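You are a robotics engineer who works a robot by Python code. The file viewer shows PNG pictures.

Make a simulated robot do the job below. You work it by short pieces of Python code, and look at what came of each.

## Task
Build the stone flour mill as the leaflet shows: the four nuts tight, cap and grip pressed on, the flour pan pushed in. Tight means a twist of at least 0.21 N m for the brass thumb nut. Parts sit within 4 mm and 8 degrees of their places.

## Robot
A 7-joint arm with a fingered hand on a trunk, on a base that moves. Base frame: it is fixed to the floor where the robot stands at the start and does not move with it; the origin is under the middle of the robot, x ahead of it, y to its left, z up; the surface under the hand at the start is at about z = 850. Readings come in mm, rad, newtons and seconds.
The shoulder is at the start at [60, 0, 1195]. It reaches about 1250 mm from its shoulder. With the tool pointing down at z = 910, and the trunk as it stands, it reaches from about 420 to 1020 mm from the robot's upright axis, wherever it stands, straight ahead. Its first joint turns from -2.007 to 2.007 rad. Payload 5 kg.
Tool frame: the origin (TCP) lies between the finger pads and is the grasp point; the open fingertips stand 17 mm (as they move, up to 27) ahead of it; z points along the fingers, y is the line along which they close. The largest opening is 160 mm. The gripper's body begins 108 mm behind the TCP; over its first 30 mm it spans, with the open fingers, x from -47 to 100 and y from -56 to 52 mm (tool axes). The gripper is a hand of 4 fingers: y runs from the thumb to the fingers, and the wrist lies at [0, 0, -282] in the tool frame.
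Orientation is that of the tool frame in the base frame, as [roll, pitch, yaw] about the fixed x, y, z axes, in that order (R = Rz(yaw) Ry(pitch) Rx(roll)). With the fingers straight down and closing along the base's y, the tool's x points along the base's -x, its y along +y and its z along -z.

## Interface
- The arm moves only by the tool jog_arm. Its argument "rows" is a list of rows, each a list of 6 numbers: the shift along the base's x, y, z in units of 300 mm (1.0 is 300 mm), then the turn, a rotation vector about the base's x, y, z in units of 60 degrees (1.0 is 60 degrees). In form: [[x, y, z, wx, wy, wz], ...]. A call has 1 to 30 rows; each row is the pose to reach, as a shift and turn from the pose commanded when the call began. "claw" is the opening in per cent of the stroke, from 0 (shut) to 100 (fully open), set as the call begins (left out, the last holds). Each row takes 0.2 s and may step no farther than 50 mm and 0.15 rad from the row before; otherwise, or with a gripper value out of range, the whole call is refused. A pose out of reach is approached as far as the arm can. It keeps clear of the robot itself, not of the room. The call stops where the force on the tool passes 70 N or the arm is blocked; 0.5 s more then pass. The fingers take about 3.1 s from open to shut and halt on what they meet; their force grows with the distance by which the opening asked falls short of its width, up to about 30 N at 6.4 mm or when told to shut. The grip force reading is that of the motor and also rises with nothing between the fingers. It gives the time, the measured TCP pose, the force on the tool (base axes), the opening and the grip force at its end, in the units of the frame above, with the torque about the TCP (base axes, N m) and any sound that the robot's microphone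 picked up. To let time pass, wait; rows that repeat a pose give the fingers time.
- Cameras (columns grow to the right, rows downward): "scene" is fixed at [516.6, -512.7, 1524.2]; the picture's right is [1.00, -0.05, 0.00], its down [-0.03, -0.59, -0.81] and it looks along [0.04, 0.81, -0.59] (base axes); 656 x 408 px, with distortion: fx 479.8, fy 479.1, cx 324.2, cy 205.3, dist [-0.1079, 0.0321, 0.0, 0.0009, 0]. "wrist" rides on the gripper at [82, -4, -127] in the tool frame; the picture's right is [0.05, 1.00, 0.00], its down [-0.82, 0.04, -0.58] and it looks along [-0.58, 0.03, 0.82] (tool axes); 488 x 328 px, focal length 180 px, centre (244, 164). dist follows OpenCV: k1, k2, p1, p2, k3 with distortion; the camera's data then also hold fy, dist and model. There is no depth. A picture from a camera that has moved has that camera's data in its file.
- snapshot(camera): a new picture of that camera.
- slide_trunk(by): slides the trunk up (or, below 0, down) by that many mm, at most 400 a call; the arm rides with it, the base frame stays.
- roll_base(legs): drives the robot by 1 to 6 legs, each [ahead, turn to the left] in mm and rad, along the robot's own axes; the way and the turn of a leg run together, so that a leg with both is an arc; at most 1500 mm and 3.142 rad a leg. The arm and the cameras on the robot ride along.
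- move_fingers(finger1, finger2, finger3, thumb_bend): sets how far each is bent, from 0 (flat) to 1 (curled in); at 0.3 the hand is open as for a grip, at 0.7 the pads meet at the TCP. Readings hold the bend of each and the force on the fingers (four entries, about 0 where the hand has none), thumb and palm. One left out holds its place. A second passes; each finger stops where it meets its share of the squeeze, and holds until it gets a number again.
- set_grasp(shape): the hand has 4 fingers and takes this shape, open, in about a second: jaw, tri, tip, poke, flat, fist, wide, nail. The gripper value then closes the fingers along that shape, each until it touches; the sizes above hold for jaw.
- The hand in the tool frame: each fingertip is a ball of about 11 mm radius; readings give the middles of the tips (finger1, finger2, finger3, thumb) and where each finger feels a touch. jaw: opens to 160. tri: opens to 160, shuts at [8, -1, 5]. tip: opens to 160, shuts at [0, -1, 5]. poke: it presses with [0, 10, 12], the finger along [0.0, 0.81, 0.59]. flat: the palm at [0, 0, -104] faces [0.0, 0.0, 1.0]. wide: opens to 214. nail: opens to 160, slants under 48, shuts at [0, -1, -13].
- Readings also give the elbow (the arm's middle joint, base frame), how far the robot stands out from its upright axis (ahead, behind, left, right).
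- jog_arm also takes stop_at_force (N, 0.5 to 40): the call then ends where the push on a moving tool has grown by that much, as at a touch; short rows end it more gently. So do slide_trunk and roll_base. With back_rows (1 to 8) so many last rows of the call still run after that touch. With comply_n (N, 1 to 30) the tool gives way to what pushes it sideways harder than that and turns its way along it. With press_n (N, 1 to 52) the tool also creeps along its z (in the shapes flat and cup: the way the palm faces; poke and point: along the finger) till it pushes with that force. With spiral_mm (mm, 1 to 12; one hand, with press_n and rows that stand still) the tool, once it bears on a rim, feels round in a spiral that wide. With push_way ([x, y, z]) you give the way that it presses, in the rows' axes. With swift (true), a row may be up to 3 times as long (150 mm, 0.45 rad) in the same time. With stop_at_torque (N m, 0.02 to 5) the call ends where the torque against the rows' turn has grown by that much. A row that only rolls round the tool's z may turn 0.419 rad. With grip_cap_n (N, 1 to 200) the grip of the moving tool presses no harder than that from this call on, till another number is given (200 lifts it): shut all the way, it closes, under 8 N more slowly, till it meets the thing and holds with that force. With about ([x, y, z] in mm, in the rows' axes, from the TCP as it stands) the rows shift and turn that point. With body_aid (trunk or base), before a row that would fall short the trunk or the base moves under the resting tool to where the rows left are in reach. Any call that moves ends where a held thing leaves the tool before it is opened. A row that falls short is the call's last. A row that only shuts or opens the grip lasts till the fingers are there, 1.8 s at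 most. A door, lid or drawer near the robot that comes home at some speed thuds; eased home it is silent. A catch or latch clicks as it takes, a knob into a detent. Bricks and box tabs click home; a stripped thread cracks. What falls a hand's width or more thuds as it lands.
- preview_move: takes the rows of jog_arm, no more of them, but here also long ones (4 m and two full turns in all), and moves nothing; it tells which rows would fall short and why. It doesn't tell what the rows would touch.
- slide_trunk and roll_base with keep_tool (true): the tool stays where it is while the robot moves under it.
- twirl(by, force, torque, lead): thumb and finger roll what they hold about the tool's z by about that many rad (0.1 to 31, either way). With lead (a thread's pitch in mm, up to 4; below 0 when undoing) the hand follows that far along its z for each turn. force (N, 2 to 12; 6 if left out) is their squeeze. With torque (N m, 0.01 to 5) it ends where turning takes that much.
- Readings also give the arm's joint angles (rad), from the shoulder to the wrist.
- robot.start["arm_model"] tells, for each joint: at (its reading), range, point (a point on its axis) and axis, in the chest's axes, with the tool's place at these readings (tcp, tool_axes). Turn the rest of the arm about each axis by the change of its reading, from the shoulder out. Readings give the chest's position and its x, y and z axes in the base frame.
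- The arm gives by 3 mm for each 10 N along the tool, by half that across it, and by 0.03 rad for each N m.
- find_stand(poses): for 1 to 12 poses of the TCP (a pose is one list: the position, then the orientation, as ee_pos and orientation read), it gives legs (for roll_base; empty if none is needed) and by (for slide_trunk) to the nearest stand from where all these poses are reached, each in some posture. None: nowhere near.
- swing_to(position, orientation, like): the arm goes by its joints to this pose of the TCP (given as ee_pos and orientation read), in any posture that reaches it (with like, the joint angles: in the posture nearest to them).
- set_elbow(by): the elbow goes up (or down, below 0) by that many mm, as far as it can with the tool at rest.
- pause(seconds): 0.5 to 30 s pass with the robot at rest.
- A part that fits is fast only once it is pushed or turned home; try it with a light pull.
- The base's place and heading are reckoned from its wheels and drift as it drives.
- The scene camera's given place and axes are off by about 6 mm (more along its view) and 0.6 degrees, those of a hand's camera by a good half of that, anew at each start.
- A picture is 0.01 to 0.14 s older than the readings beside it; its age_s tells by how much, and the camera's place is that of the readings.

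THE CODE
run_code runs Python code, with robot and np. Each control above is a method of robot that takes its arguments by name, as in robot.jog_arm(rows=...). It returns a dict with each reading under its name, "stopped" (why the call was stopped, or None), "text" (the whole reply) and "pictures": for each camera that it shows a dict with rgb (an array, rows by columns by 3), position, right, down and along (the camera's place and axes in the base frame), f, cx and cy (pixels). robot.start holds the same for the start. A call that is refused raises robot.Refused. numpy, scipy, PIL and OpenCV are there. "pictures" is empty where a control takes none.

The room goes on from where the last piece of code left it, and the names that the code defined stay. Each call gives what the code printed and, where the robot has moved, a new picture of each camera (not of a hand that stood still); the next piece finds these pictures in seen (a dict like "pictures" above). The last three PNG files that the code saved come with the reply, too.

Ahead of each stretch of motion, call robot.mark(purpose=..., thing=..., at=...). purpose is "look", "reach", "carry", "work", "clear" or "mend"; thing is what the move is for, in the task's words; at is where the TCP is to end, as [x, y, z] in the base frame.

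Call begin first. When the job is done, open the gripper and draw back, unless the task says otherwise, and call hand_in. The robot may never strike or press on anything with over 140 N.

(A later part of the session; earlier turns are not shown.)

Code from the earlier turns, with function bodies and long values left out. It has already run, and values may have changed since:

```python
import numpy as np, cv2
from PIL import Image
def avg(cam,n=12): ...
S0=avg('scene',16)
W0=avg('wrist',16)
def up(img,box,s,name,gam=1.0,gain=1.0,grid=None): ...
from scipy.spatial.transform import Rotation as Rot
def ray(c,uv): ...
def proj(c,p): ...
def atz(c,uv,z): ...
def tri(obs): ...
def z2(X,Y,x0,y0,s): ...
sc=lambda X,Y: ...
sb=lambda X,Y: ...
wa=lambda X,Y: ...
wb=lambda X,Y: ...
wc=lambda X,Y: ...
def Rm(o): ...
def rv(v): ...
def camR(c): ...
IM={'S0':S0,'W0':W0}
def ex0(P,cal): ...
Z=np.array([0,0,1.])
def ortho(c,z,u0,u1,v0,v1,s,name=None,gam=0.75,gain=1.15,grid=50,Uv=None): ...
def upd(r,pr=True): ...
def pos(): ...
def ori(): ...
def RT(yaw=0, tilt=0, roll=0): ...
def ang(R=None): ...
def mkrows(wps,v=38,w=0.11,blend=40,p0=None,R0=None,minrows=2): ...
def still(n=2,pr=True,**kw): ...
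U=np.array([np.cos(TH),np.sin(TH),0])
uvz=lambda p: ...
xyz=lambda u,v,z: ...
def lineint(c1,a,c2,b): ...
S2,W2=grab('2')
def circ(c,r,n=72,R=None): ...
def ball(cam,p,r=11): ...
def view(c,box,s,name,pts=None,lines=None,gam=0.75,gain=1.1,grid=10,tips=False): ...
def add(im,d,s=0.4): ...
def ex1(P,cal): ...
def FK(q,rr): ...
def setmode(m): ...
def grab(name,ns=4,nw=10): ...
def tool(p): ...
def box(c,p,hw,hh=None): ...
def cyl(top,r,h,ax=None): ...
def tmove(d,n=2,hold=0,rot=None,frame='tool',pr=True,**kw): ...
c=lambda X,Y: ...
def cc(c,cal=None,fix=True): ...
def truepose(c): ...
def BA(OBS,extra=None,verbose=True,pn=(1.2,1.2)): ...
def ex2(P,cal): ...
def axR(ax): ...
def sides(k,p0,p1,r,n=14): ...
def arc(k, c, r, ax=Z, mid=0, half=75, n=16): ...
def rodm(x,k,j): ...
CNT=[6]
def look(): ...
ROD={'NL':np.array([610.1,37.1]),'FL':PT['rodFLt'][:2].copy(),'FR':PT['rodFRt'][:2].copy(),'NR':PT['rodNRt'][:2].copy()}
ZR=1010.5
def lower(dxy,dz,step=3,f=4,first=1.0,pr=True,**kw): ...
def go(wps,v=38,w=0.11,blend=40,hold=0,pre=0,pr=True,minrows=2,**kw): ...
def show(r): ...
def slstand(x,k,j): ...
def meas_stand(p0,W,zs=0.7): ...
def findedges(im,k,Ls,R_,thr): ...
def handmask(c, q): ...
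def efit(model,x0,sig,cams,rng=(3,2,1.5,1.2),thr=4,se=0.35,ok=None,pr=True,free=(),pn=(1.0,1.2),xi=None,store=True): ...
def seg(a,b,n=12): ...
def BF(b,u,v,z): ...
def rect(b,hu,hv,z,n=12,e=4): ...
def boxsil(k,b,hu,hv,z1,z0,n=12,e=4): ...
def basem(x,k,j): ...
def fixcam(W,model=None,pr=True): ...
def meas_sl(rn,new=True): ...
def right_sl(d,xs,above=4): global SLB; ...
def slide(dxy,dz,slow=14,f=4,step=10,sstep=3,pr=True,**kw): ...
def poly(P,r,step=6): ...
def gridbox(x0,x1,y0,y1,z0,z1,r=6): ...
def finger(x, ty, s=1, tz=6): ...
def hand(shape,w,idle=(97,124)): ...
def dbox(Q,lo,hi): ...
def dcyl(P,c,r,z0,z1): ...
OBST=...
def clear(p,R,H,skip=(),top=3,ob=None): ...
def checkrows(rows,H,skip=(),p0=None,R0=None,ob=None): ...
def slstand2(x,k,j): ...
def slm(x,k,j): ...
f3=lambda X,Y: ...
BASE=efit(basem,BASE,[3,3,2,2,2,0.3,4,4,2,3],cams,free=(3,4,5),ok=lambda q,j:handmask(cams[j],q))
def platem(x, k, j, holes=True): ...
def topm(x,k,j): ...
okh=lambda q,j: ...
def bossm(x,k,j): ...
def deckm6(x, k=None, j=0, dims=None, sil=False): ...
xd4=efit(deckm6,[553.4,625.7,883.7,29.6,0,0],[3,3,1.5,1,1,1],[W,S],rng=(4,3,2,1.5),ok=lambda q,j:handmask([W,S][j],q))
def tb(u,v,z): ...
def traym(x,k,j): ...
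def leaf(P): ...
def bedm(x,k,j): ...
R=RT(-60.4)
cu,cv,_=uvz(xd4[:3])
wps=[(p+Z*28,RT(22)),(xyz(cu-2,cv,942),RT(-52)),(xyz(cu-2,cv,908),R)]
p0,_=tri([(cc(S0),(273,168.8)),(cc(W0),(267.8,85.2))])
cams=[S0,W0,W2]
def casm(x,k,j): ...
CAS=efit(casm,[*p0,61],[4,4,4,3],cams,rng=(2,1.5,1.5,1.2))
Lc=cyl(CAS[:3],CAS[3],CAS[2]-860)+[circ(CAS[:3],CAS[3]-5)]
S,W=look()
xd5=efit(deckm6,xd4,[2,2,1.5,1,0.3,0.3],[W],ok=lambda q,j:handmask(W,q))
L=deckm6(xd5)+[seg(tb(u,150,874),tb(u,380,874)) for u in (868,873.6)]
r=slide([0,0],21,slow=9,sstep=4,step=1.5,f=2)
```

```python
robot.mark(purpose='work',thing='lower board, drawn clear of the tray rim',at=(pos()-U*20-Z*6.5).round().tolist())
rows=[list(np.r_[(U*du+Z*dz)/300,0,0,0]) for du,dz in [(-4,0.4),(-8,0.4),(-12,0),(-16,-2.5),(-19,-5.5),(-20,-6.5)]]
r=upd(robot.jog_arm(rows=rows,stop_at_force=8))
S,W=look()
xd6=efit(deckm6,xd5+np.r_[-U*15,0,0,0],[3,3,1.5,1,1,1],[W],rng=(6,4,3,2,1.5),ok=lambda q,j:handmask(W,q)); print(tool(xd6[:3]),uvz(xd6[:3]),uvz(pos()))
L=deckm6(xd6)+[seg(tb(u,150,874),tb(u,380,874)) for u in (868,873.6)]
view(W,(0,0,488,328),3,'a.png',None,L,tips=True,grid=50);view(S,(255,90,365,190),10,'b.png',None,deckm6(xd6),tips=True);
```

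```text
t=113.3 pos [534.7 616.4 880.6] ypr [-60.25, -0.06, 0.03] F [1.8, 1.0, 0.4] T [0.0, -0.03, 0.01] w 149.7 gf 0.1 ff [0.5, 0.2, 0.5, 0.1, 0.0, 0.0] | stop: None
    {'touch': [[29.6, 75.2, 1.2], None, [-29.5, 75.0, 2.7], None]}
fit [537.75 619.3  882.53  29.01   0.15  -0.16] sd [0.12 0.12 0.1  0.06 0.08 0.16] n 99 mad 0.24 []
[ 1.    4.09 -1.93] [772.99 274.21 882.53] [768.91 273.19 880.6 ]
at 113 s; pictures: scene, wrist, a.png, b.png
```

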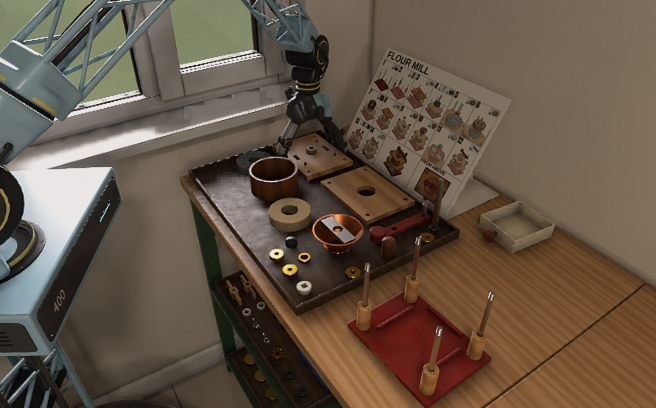

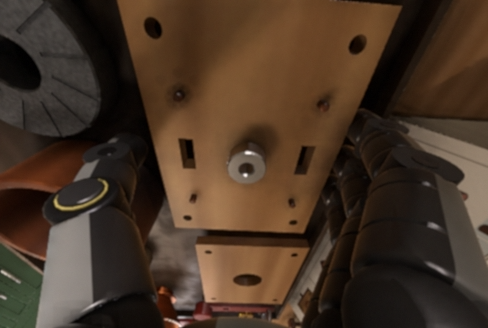

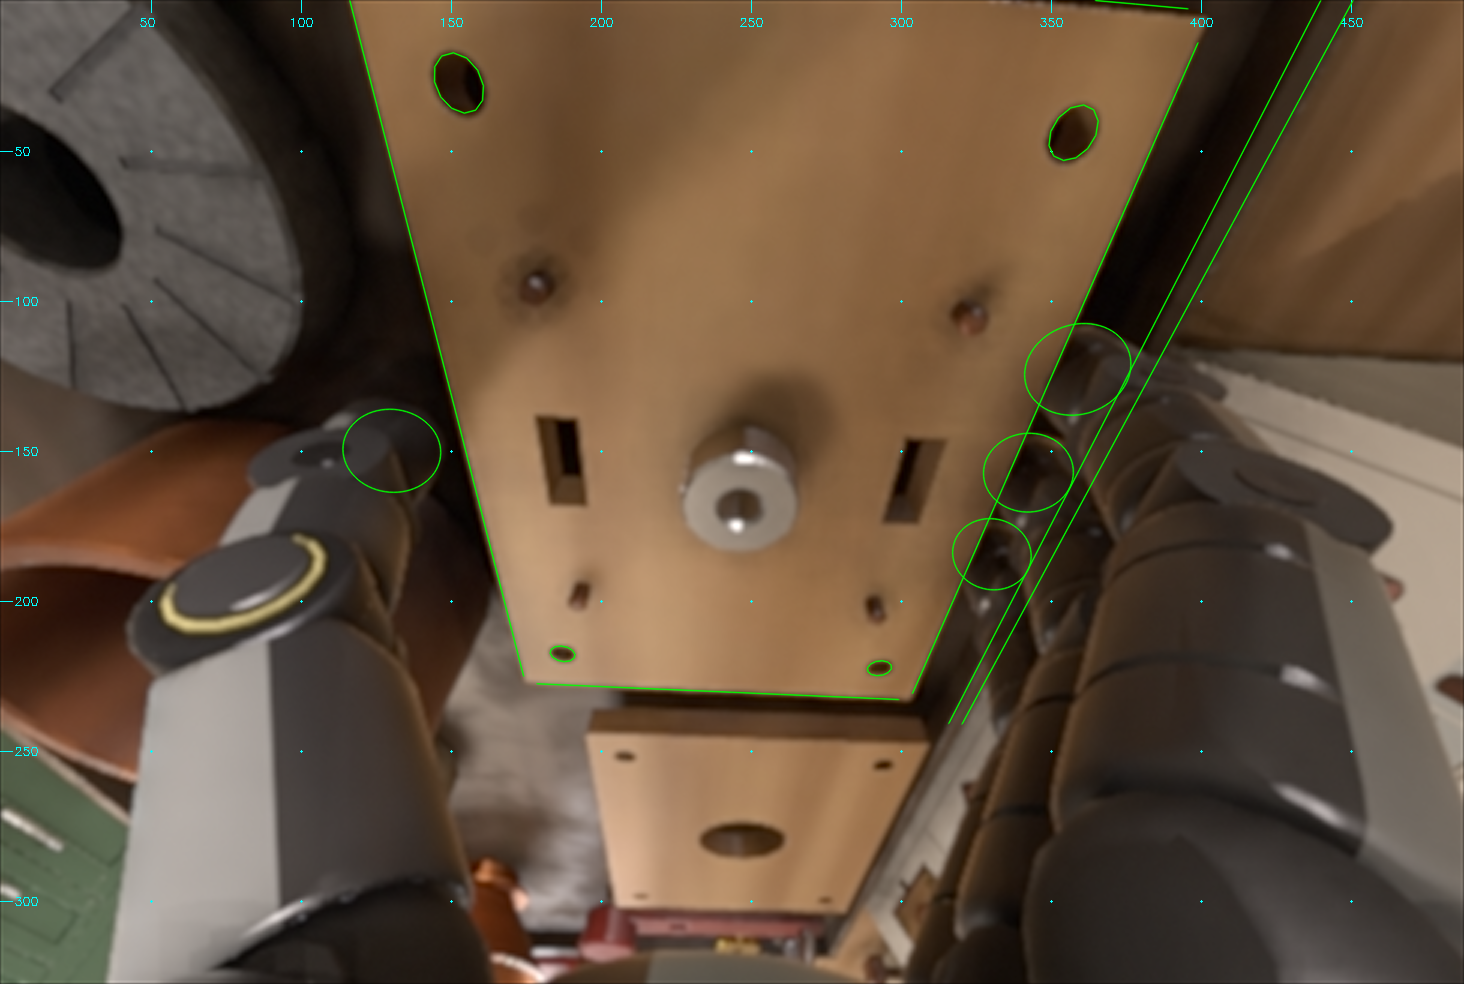

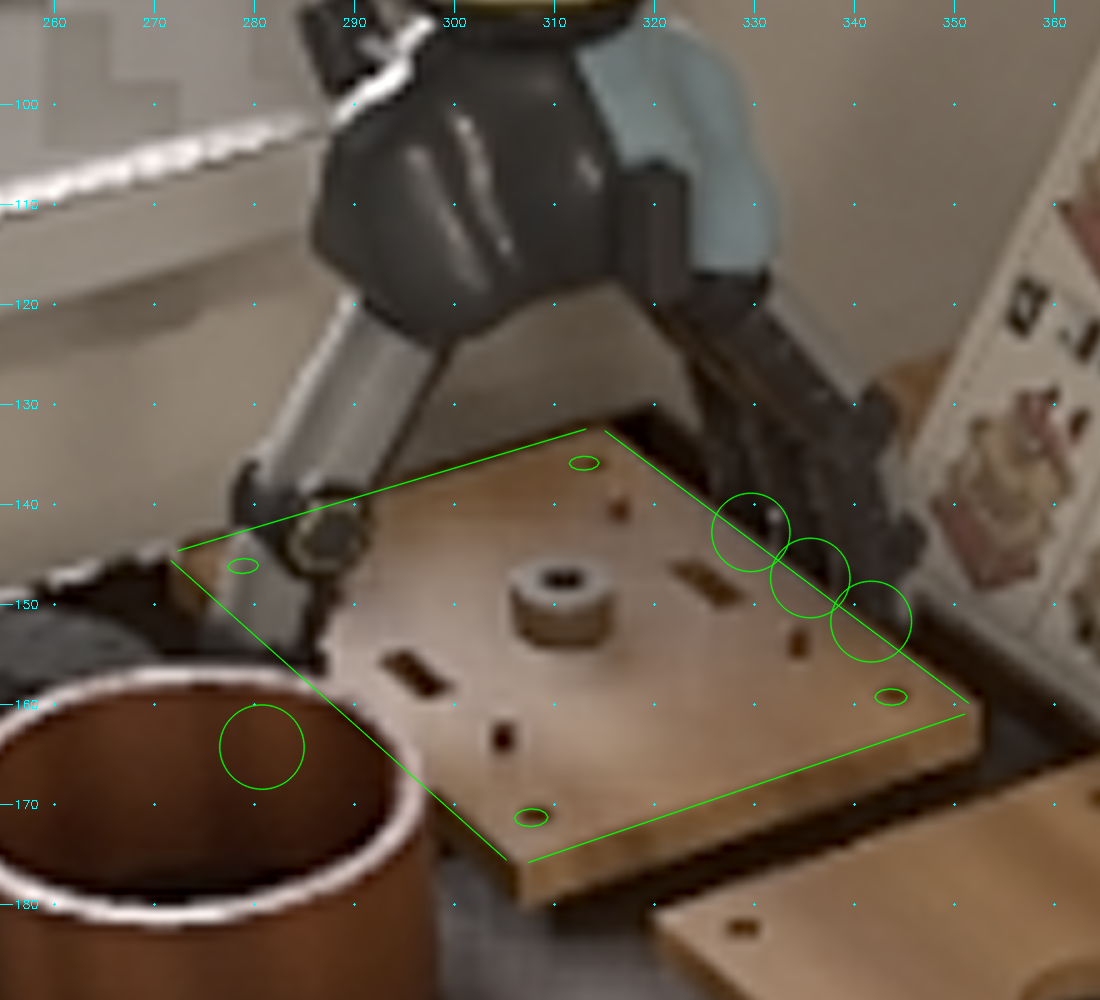

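```python
robot.mark(purpose='carry',thing='lower board with the bearing boss',at=[698,-1,926])
r=tmove([0,3,0],n=2,hold=5,claw=0,grip_cap_n=30); print(r['fingertips'])
assert r['finger forces'][4]>8
r=tmove(Z*20,n=3,hold=2,frame='base')
S,W=look(); print(r['fingertips'])
xi=xd6.copy(); xi[:3]=pos()+ori()@[1,-1,-2]
xd7=efit(deckm6,xi,[3,3,3,1,2,2],[W],rng=(6,4,3,2,1.5),ok=lambda q,j:handmask(W,q)); print(tool(xd7[:3]))
view(W,(0,0,488,328),3,'a.png',None,deckm6(xd7),tips=True,grid=50);
```

```text
t=115.2 pos [537.5 616.2 879.7] ypr [-60.31, 0.0, -0.38] F [-0.27, -0.38, -0.12] T [-0.12, 0.13, -0.02] w 142.2 gf 30.0 ff [8.3, 8.5, 8.5, 0.0, 26.2, 0.0] | stop: None
    {'touch': [[29.7, 72.8, 5.2], [0.4, 72.8, 5.5], [-30.1, 71.8, 5.7], [-0.5, -68.1, 4.2]]}
[[30.0, 80.5, 8.5], [0.3, 79.9, 7.7], [-29.9, 80.3, 6.8], [0.7, -77.1, 6.0]]
t=116.3 pos [537.3 617.4 899.5] ypr [-60.42, 0.06, -0.09] F [-0.3, 0.32, -3.46] T [-0.02, -0.01, 0.01] w 140.8 gf 30.0 ff [8.6, 8.6, 9.1, 0.0, 26.4, 0.0] | stop: None
    {'touch': [[29.6, 73.7, 4.2], [0.4, 72.9, 5.8], [-29.7, 71.8, 5.6], [0.3, -67.1, 3.1]]}
[[30.0, 80.5, 8.5], [-0.6, 81.1, 7.5], [-29.9, 80.3, 6.8], [0.7, -77.1, 6.0]]
fit [537.87 619.8  902.14  28.91   0.32  -0.37] sd [0.12 0.11 0.1  0.06 0.08 0.18] n 95 mad 0.27 []
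[ 1.81  1.68 -2.64]
at 116 s; pictures: scene, wrist, a.png
```

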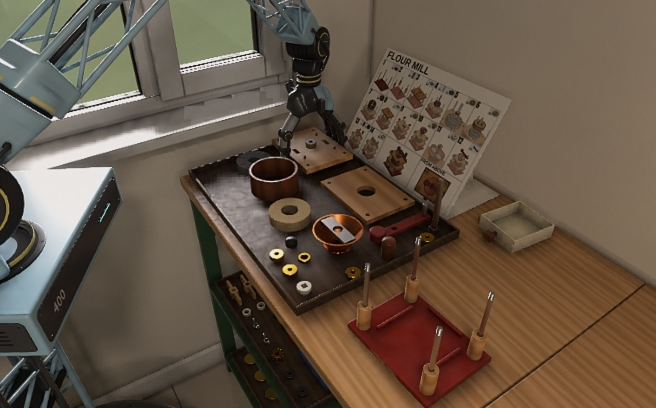

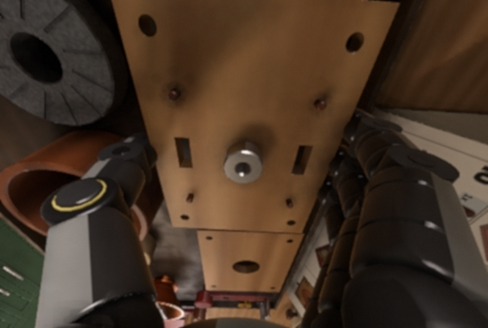

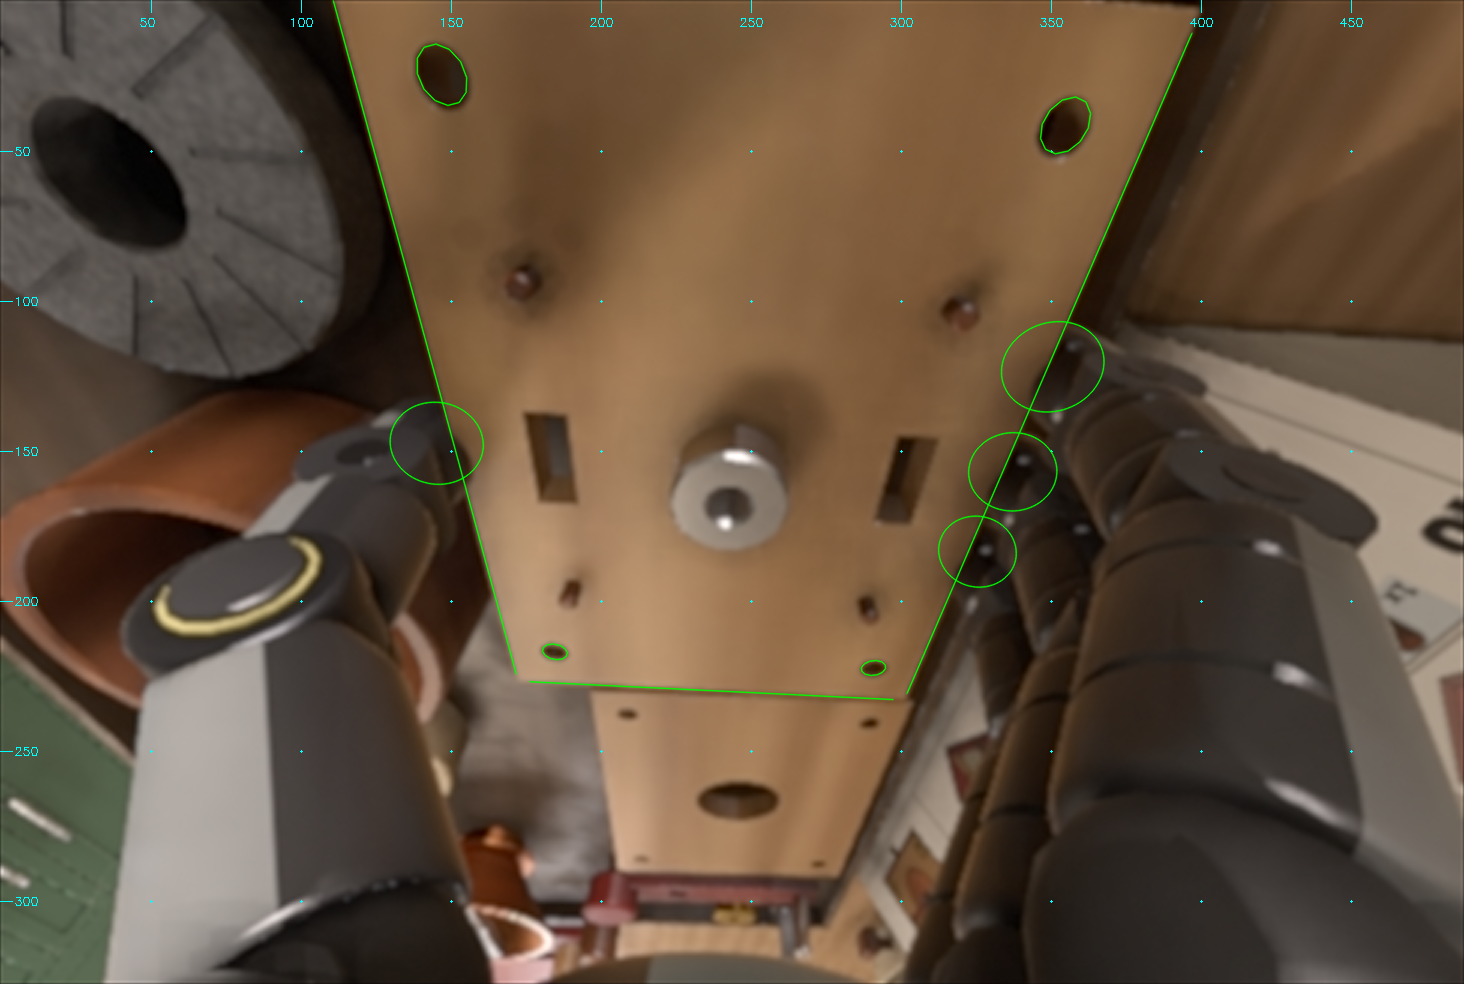

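```python
def R6(x): return rv([0,0,np.radians(x[3])])@rv(np.radians([x[4],x[5],0]))
def held(x,W=None):
    tp,tR=truepose(W) if W is not None else (pos(),ori())
    return tR.T@(np.array(x[:3])-tp), tR.T@R6(x)
def tcp_for(h,c,R): 
    Rt=R@h[1].T; return np.array(c)-Rt@h[0],Rt
def x6_of(h,p=None,R=None):
    p=pos() if p is None else p; R=ori() if R is None else R
    Ro=R@h[1]; yaw=np.arctan2(Ro[1,0],Ro[0,0]); t=Rot.from_matrix(rv([0,0,-yaw])@Ro).as_rotvec()
    return np.r_[p+R@h[0],np.degrees([yaw+t[2],t[0],t[1]])]
HD=held(xd7); RB=rv([0,0,np.radians(BASE[2])])
tg,R=tcp_for(HD,[BASE[0],BASE[1],ZR+14+9],RB); print(tg,ang(R))
u0,v0,_=uvz(pos())
wps=[(xyz(u0,v0-10,936),None),(xyz(u0-8,v0-80,975),None),(xyz(690,0,1062),R),(tg+Z*22,R),(tg,R)]
Hd=np.vstack([hand('jaw',141),np.array(gridbox(-94,98,-69,72,-3,12,4))])
rows=mkrows(wps,v=36,blend=[15,40,80,15]); print(len(rows),checkrows(rows[:-2],Hd))
r=go(wps,v=36,blend=[15,40,80,15],hold=1)
S,W=look()
xd8=efit(deckm6,x6_of(HD),[2,2,2,1,1,1],[W],ok=lambda q,j:handmask(W,q)); print(held(xd8)[0],HD[0])
def rodsm(k,z0=920,z1=1008): 
    L=[]
    for n in ROD: L+=sides(k,[*ROD[n],z0],[*ROD[n],z1],3.85,12)
    return L
view(W,(0,0,488,328),3,'a.png',None,deckm6(xd8)+[circ([*ROD[n],ZR],4) for n in ROD],grid=50); view(S,(325,200,525,408),6,'b.png',None,deckm6(xd8,cc(S),sil=True)+rodsm(cc(S),920,990));
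```

```text
[ 698.01   -3.17 1030.88] [-57.55  -0.26  -0.47]
22 [(13.2, 1, 'casing', [0, -84, 4]), (15.6, 0, 'casing', [0, -84, 4]), (21.9, 2, 'casing', [0, -84, 4])]
t=121.2 pos [ 698.6   -4.5 1031.2] ypr [-57.67, -0.4, -0.49] F [-0.1, 0.2, -3.7] T [-0.01, -0.01, -0.01] w 140.8 gf 30.3 ff [8.3, 8.4, 8.9, 0.0, 26.0, 0.0] | stop: None
    {'touch': [[29.9, 72.9, 4.8], [0.3, 72.5, 6.7], [-30.1, 71.6, 6.4], [0.4, -67.4, 4.4]]}
fit [ 699.52   -2.44 1033.34   31.68   -0.22   -0.15] sd [0.13 0.12 0.12 0.06 0.09 0.19] n 82 mad 0.28 []
[ 1.23  1.86 -2.17] [ 1.81  1.68 -2.64]
at 121 s; pictures: scene, wrist, a.png, b.png
```

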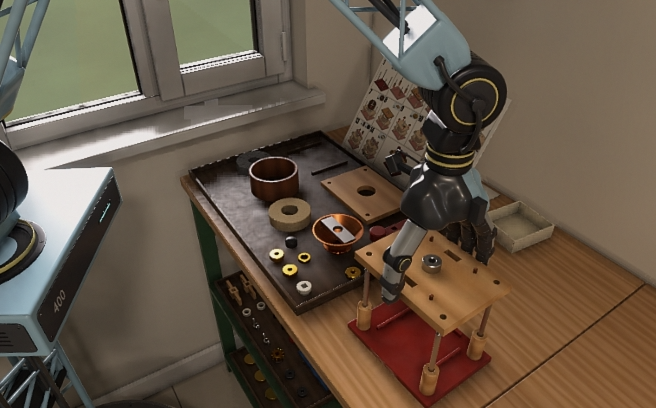

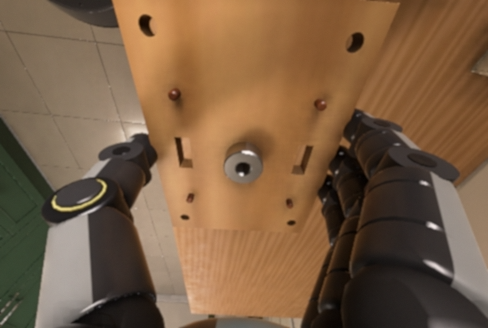

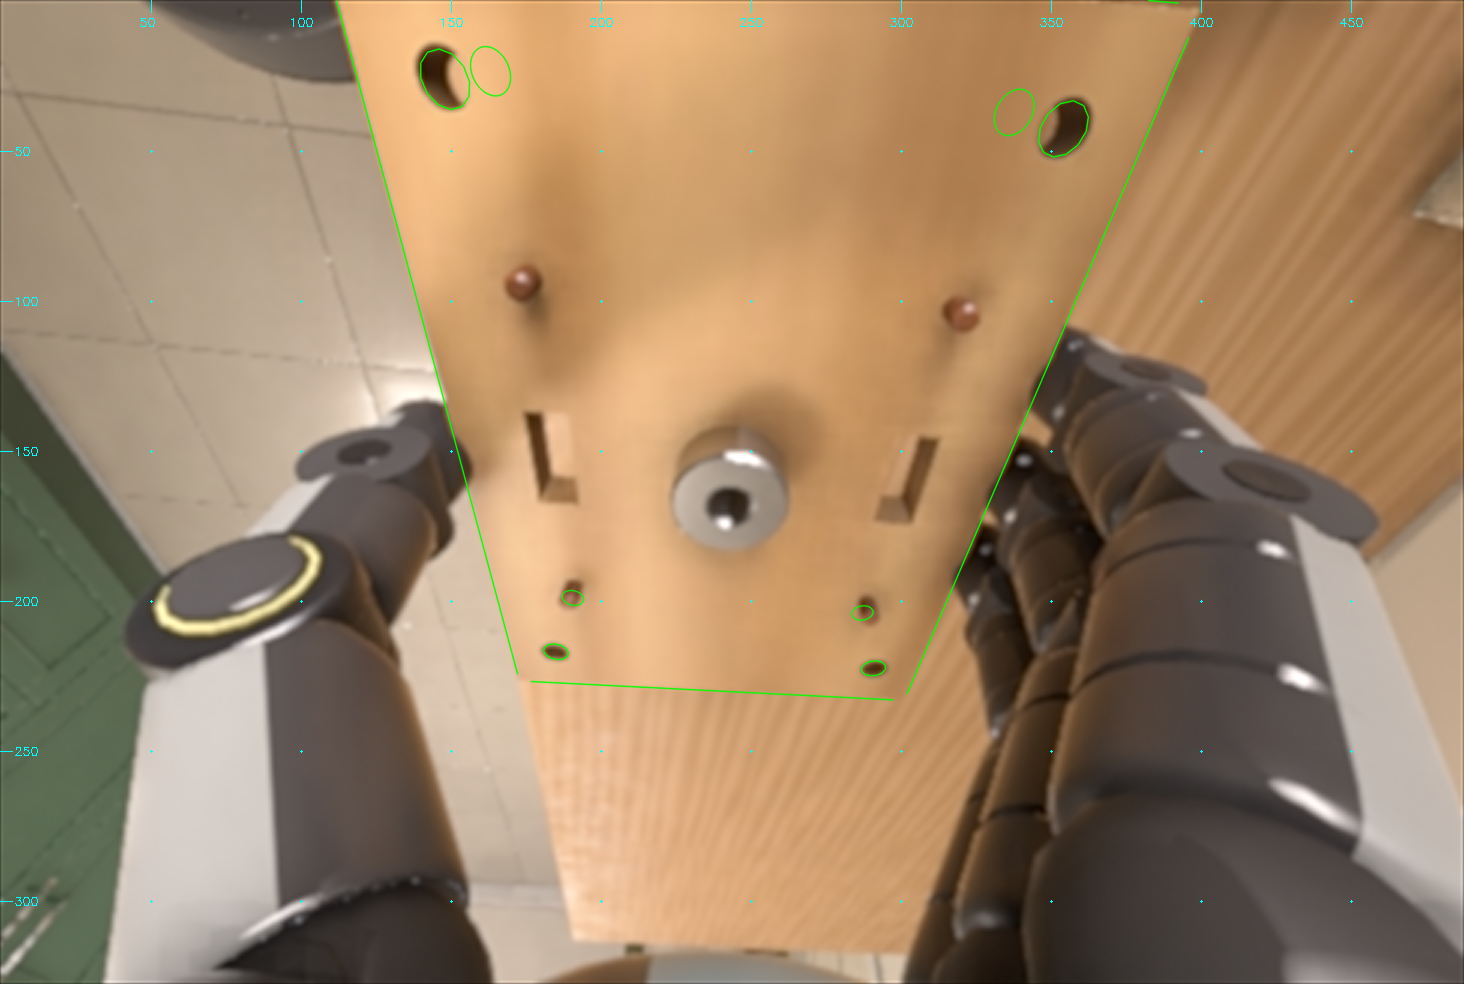

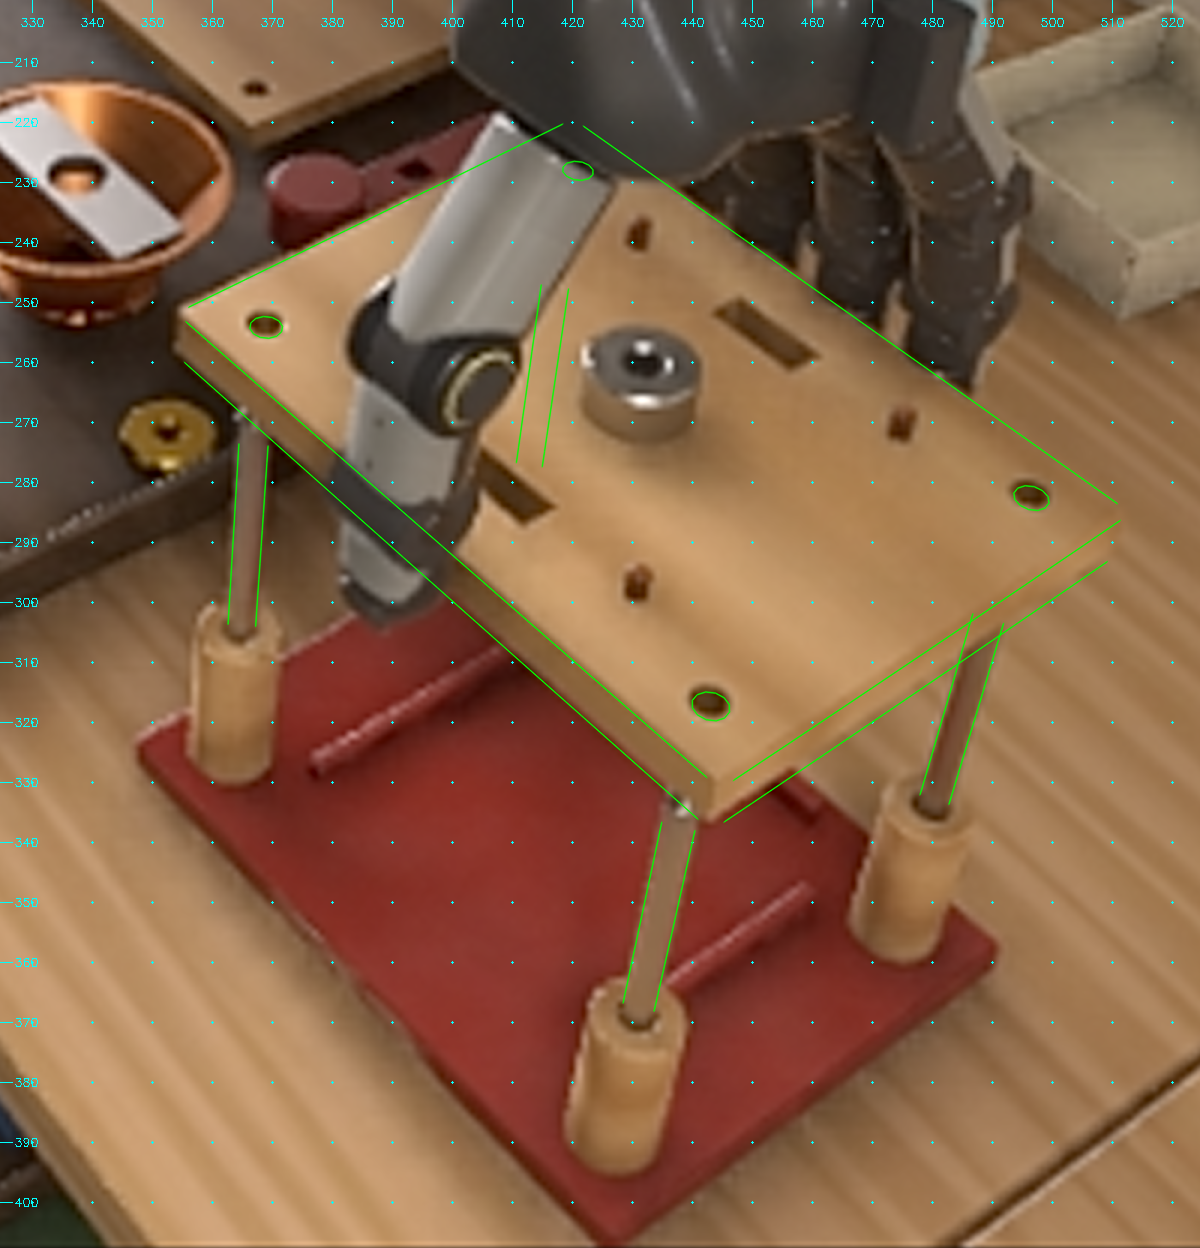

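```python
def greymask(c,q):
    im=c['rgb']; m=c.get('_gm')
    if m is None:
        mx=im.max(-1);mn=im.min(-1); sat=(mx-mn)/(mx+8)
        m=(sat<0.25).astype(np.uint8); m=cv2.morphologyEx(m,cv2.MORPH_OPEN,np.ones((3,3),np.uint8)); m=cv2.morphologyEx(m,cv2.MORPH_CLOSE,np.ones((5,5),np.uint8)); m=c['_gm']=cv2.dilate(m,np.ones((3,3),np.uint8))
    qi=np.clip(np.round(q).astype(int),0,[im.shape[1]-1,im.shape[0]-1]); return m[qi[:,1],qi[:,0]]==0
def meas_plate(x0,dims=None,th=14):
    S,W=IM['S%d'%CNT[0]],IM['W%d'%CNT[0]]
    x=efit(lambda x,k,j:deckm6(x,k,j,dims,sil=(j==1)),x0,[2,2,2,1,1,1],[W,S],free=(0,),ok=lambda q,j:handmask(W,q) if j==0 else greymask(S,q))
    bot=x[:3]-R6(x)[:,2]*th
    d=np.r_[BASE[:2]-bot[:2],ZR-bot[2]]; print('to go',d,'yaw',round(BASE[2]-x[3],2),'tilts',x[4:])
    view(S,(325,200,525,408),6,'b.png',None,deckm6(x,cc(S),1,dims,sil=True)+rodsm(cc(S),920,990)); return x,d
xd9,d=meas_plate(xd8)
```

```text
fit [ 699.35   -0.72 1033.39   31.66   -0.37   -0.04] sd [0.24 0.49 0.52 0.07 0.09 0.13] n 195 mad 0.19 [[0.04, 1.27, -0.08]]
to go [-0.94  0.07 -8.89] yaw 0.13 tilts [-0.37 -0.04]
at 121 s; pictures: b.png
```

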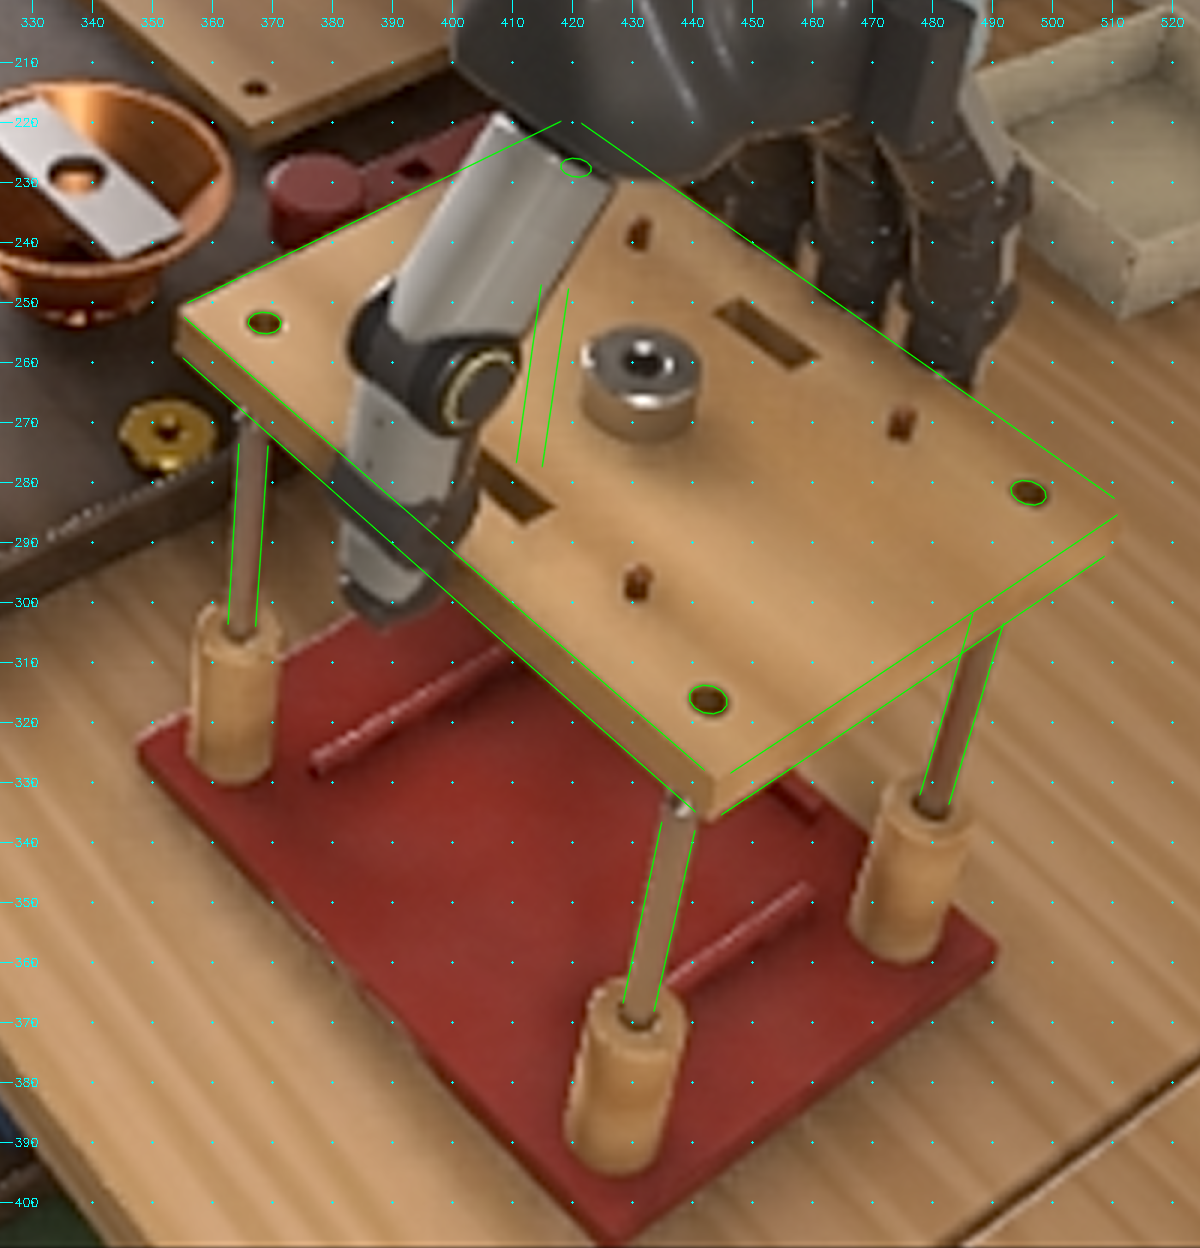

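```python
def slide(dxy,dz,slow=14,f=4,step=10,sstep=3,pr=True,D=None,first=1,**kw):
    zs=list(np.arange(first,min(slow,dz),sstep)) or [dz/2]; n=max(1,int(np.ceil((dz-zs[-1])/step))); zs+=list(zs[-1]+(dz-zs[-1])*(np.arange(n)+1)/n)
    w=[0,0,0] if D is None else list(Rot.from_matrix(D).as_rotvec()/np.radians(60))
    return upd(robot.jog_arm(rows=[[dxy[0]/300,dxy[1]/300,-z/300]+w for z in zs],stop_at_force=f,**kw),pr)
r=slide(d[:2],28,slow=16,sstep=2.5,step=4,D=RB@R6(xd9).T,f=4)
S,W=look(); view(W,(110,0,400,70),5,'a.png');
```

```text
t=124.0 pos [ 698.2   -4.  1008.1] ypr [-57.22, 0.11, -0.21] F [-0.3, 0.7, -3.1] T [0.0, 0.07, 0.0] w 140.7 gf 29.9 ff [8.3, 8.5, 8.9, 0.1, 25.6, 0.0] | stop: stopped in row 10: the force on the tool changed by as much as was asked; the commanded pose now lies on the row's line, as far along as the tool got
    {'touch': [[29.8, 72.8, 5.1], [0.2, 72.9, 5.6], [-30.0, 72.0, 4.9], [-0.7, -67.7, 3.3]]}
at 124 s; pictures: scene, wrist, a.png
```

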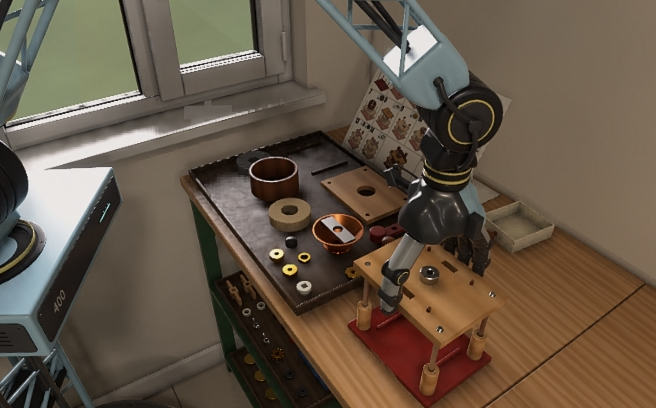

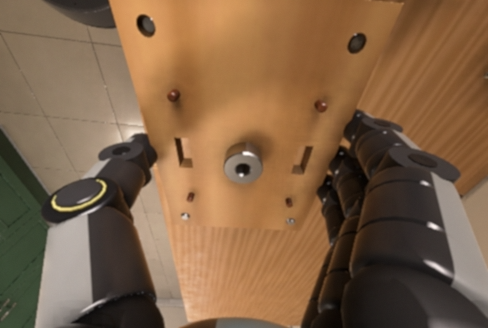

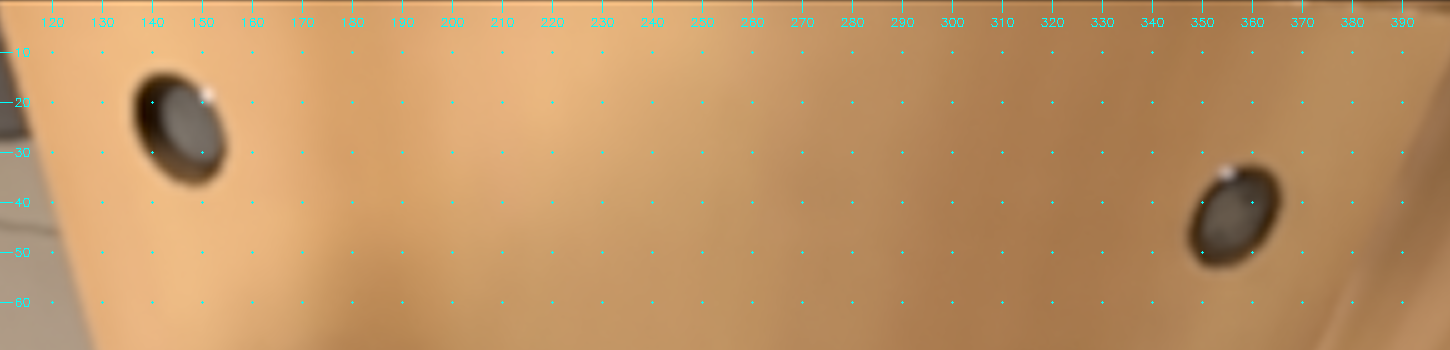

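```python
xd10,d=meas_plate(x6_of(HD)); print(held(xd10,W)[0], Rot.from_matrix(held(xd10,W)[1]@HD[1].T).as_rotvec(degrees=True))
```

```text
fit [ 698.37   -0.59 1010.15   32.02    1.86    0.31] sd [0.24 0.5  0.56 0.08 0.1  0.17] n 167 mad 0.21 [[-0.86, 1.45, -0.14]]
to go [ 0.4  -0.48 14.34] yaw -0.24 tilts [1.86 0.31]
[ 1.09  1.92 -2.2 ] [0.57 1.52 0.11]
at 124 s; pictures: b.png
```

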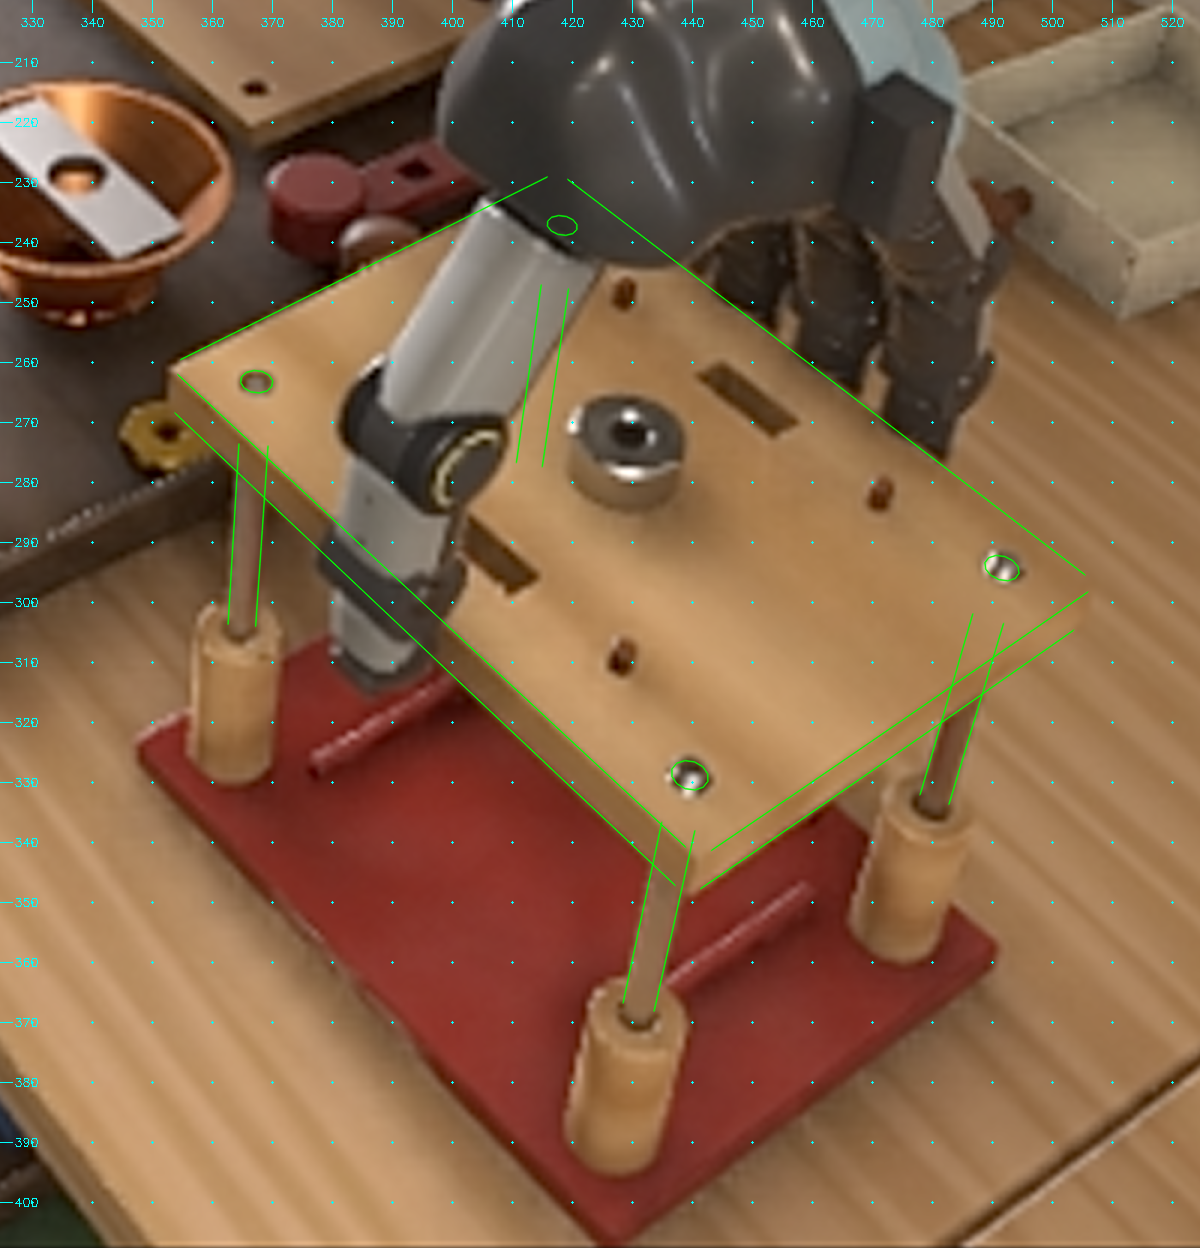

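```python
r=slide([0.2,-0.2],pos()[2]-922,slow=10,sstep=3,step=6,D=RB@R6(xd10).T,f=7)
S,W=look(); xd11,d=meas_plate(x6_of(held(xd10,IM['W%d'%(CNT[0]-1)])))
```

```text
t=128.3 pos [698.3  -3.6 929.1] ypr [-57.67, -2.01, -0.21] F [-0.7, -0.2, -2.3] T [-0.05, 0.13, 0.01] w 140.6 gf 29.8 ff [8.3, 8.3, 8.7, 0.1, 25.1, 0.0] | stop: stopped in row 17: the force on the tool changed by as much as was asked; the commanded pose now lies on the row's line, as far along as the tool got
    {'touch': [[30.0, 73.9, 4.6], [0.3, 73.0, 5.3], [-30.3, 72.5, 5.8], [0.3, -67.5, 3.0]]}
fit [698.97  -0.35 930.45  31.64  -0.06  -0.14] sd [0.24 0.46 0.6  0.08 0.11 0.16] n 166 mad 0.18 [[-0.18, 0.92, -0.32]]
to go [-0.53 -0.38 94.05] yaw 0.15 tilts [-0.06 -0.14]
at 128 s; pictures: scene, wrist, b.png
```

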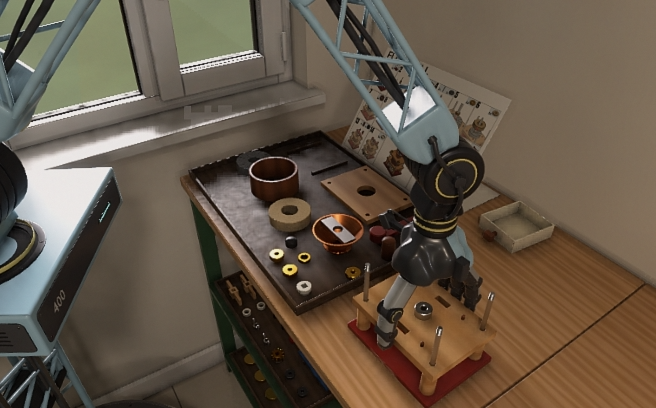

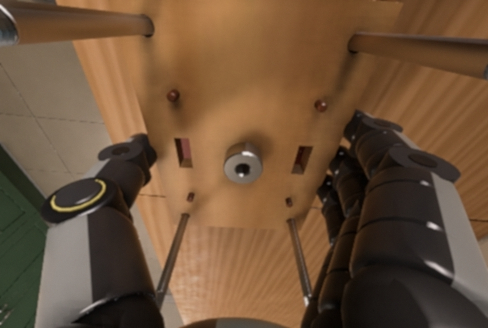

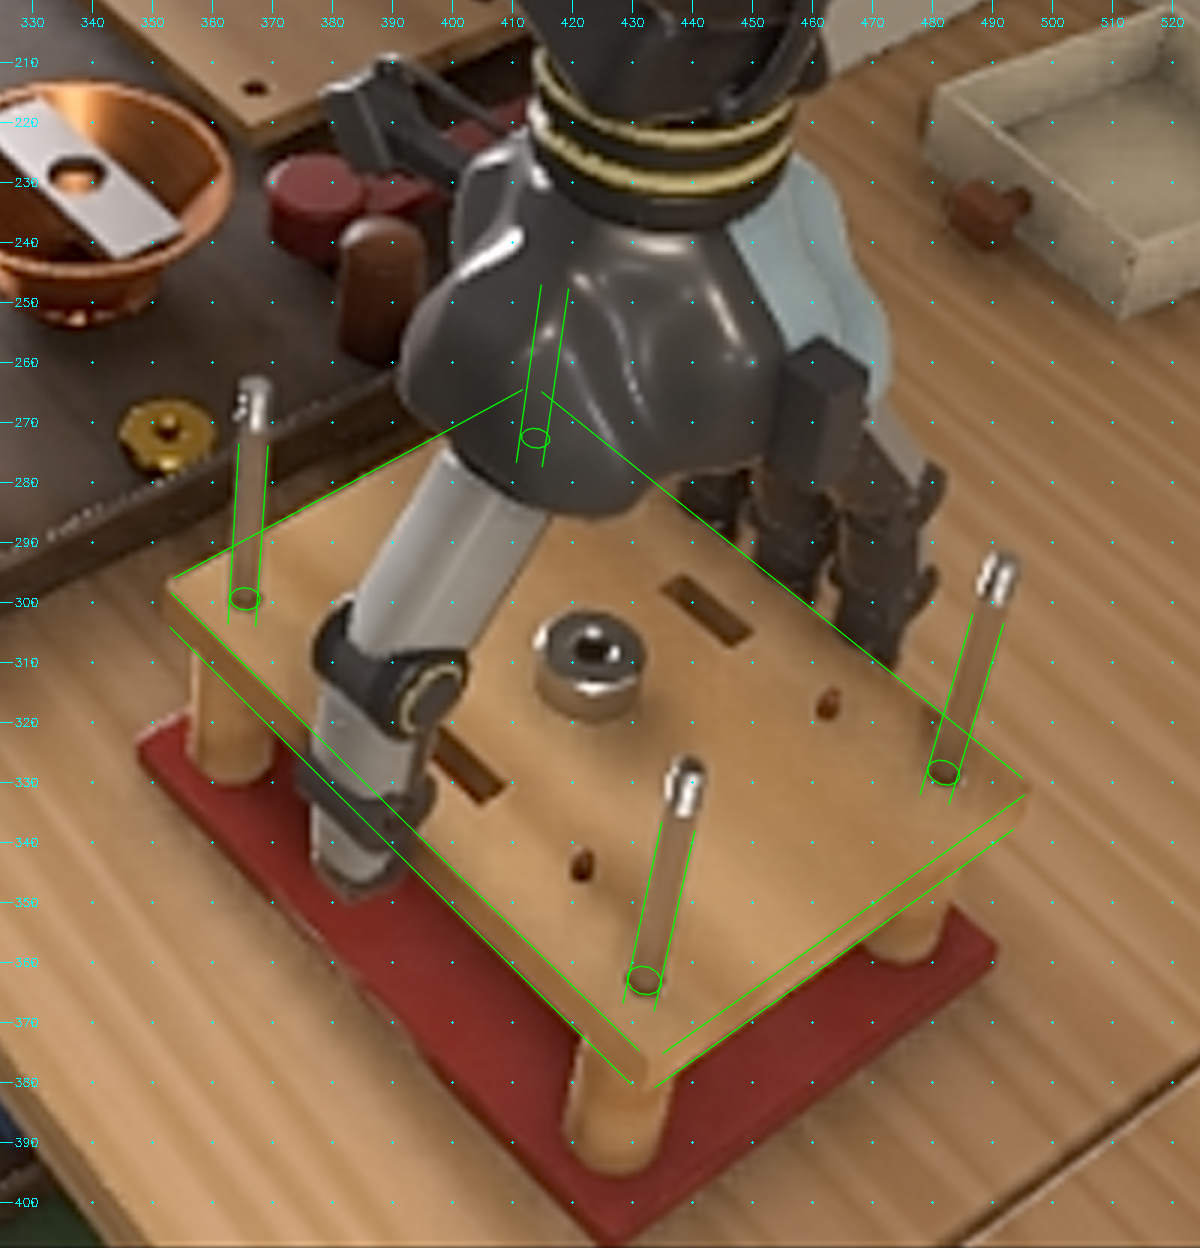

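```python
S22=IM['S22']
def sl4m(x,k,j):
    L=[]
    for n in ROD: L+=[arc(k,[*ROD[n],x[0]],12,Z,140,25,6),arc(k,[*ROD[n],x[0]],12,Z,-140,25,6),arc(k,[*ROD[n],x[1]],12,Z,0,60,10)]
    return L
print(efit(sl4m,[915,864],[3,3],[S22],rng=(2,1.5,1.2)))
for nm_,pts in (('W22',[(488,122),(430,185),(485,32),(402,148),(414,2),(366,115)]),('W0',[(400,50),(423,50),(440,20),(436,120)])):
    print(nm_,[(p_,uvz(atz(cc(IM[nm_]),p_,981))[:2].round().tolist(),uvz(atz(cc(IM[nm_]),p_,955))[:2].round().tolist()) for p_ in pts])
print([uvz(atz(cc(S0),p_,981)).round() for p_ in [(200,123.5),(100,151),(325,93)]],[uvz(atz(cc(S0),p_,955)).round() for p_ in [(200,132),(325,102)]])
L=[seg(tb(300,v,z),tb(880,v,z),30) for v,z in ((400,981),(400,955))]
view(IM['W22'],(330,0,488,240),4,'a.png',None,L); view(W0,(340,0,488,240),4,'b.png',None,L)
view(S0,(400,160,470,250),12,'c.png',gam=0.6);
```

```text
fit [916.41 866.42] sd [0.33 0.31] n 83 mad 0.22 []
[916.41 866.42]
W22 [((488, 122), [740.0, 401.0], [748.0, 439.0]), ((430, 185), [784.0, 400.0], [806.0, 438.0]), ((485, 32), [703.0, 368.0], [701.0, 396.0]), ((402, 148), [757.0, 365.0], [771.0, 392.0]), ((414, 2), [696.0, 334.0], [692.0, 352.0]), ((366, 115), [739.0, 335.0], [748.0, 354.0])]
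W0 [((400, 50), [634.0, 353.0], [644.0, 369.0]), ((423, 50), [645.0, 375.0], [656.0, 394.0]), ((440, 20), [623.0, 389.0], [632.0, 409.0]), ((436, 120), [745.0, 397.0], [767.0, 418.0])]
[array([527., 411., 981.]), array([274., 411., 981.]), array([899., 397., 981.])] [array([525., 417., 955.]), array([897., 393., 955.])]
at 128 s; pictures: a.png, b.png, c.png
```

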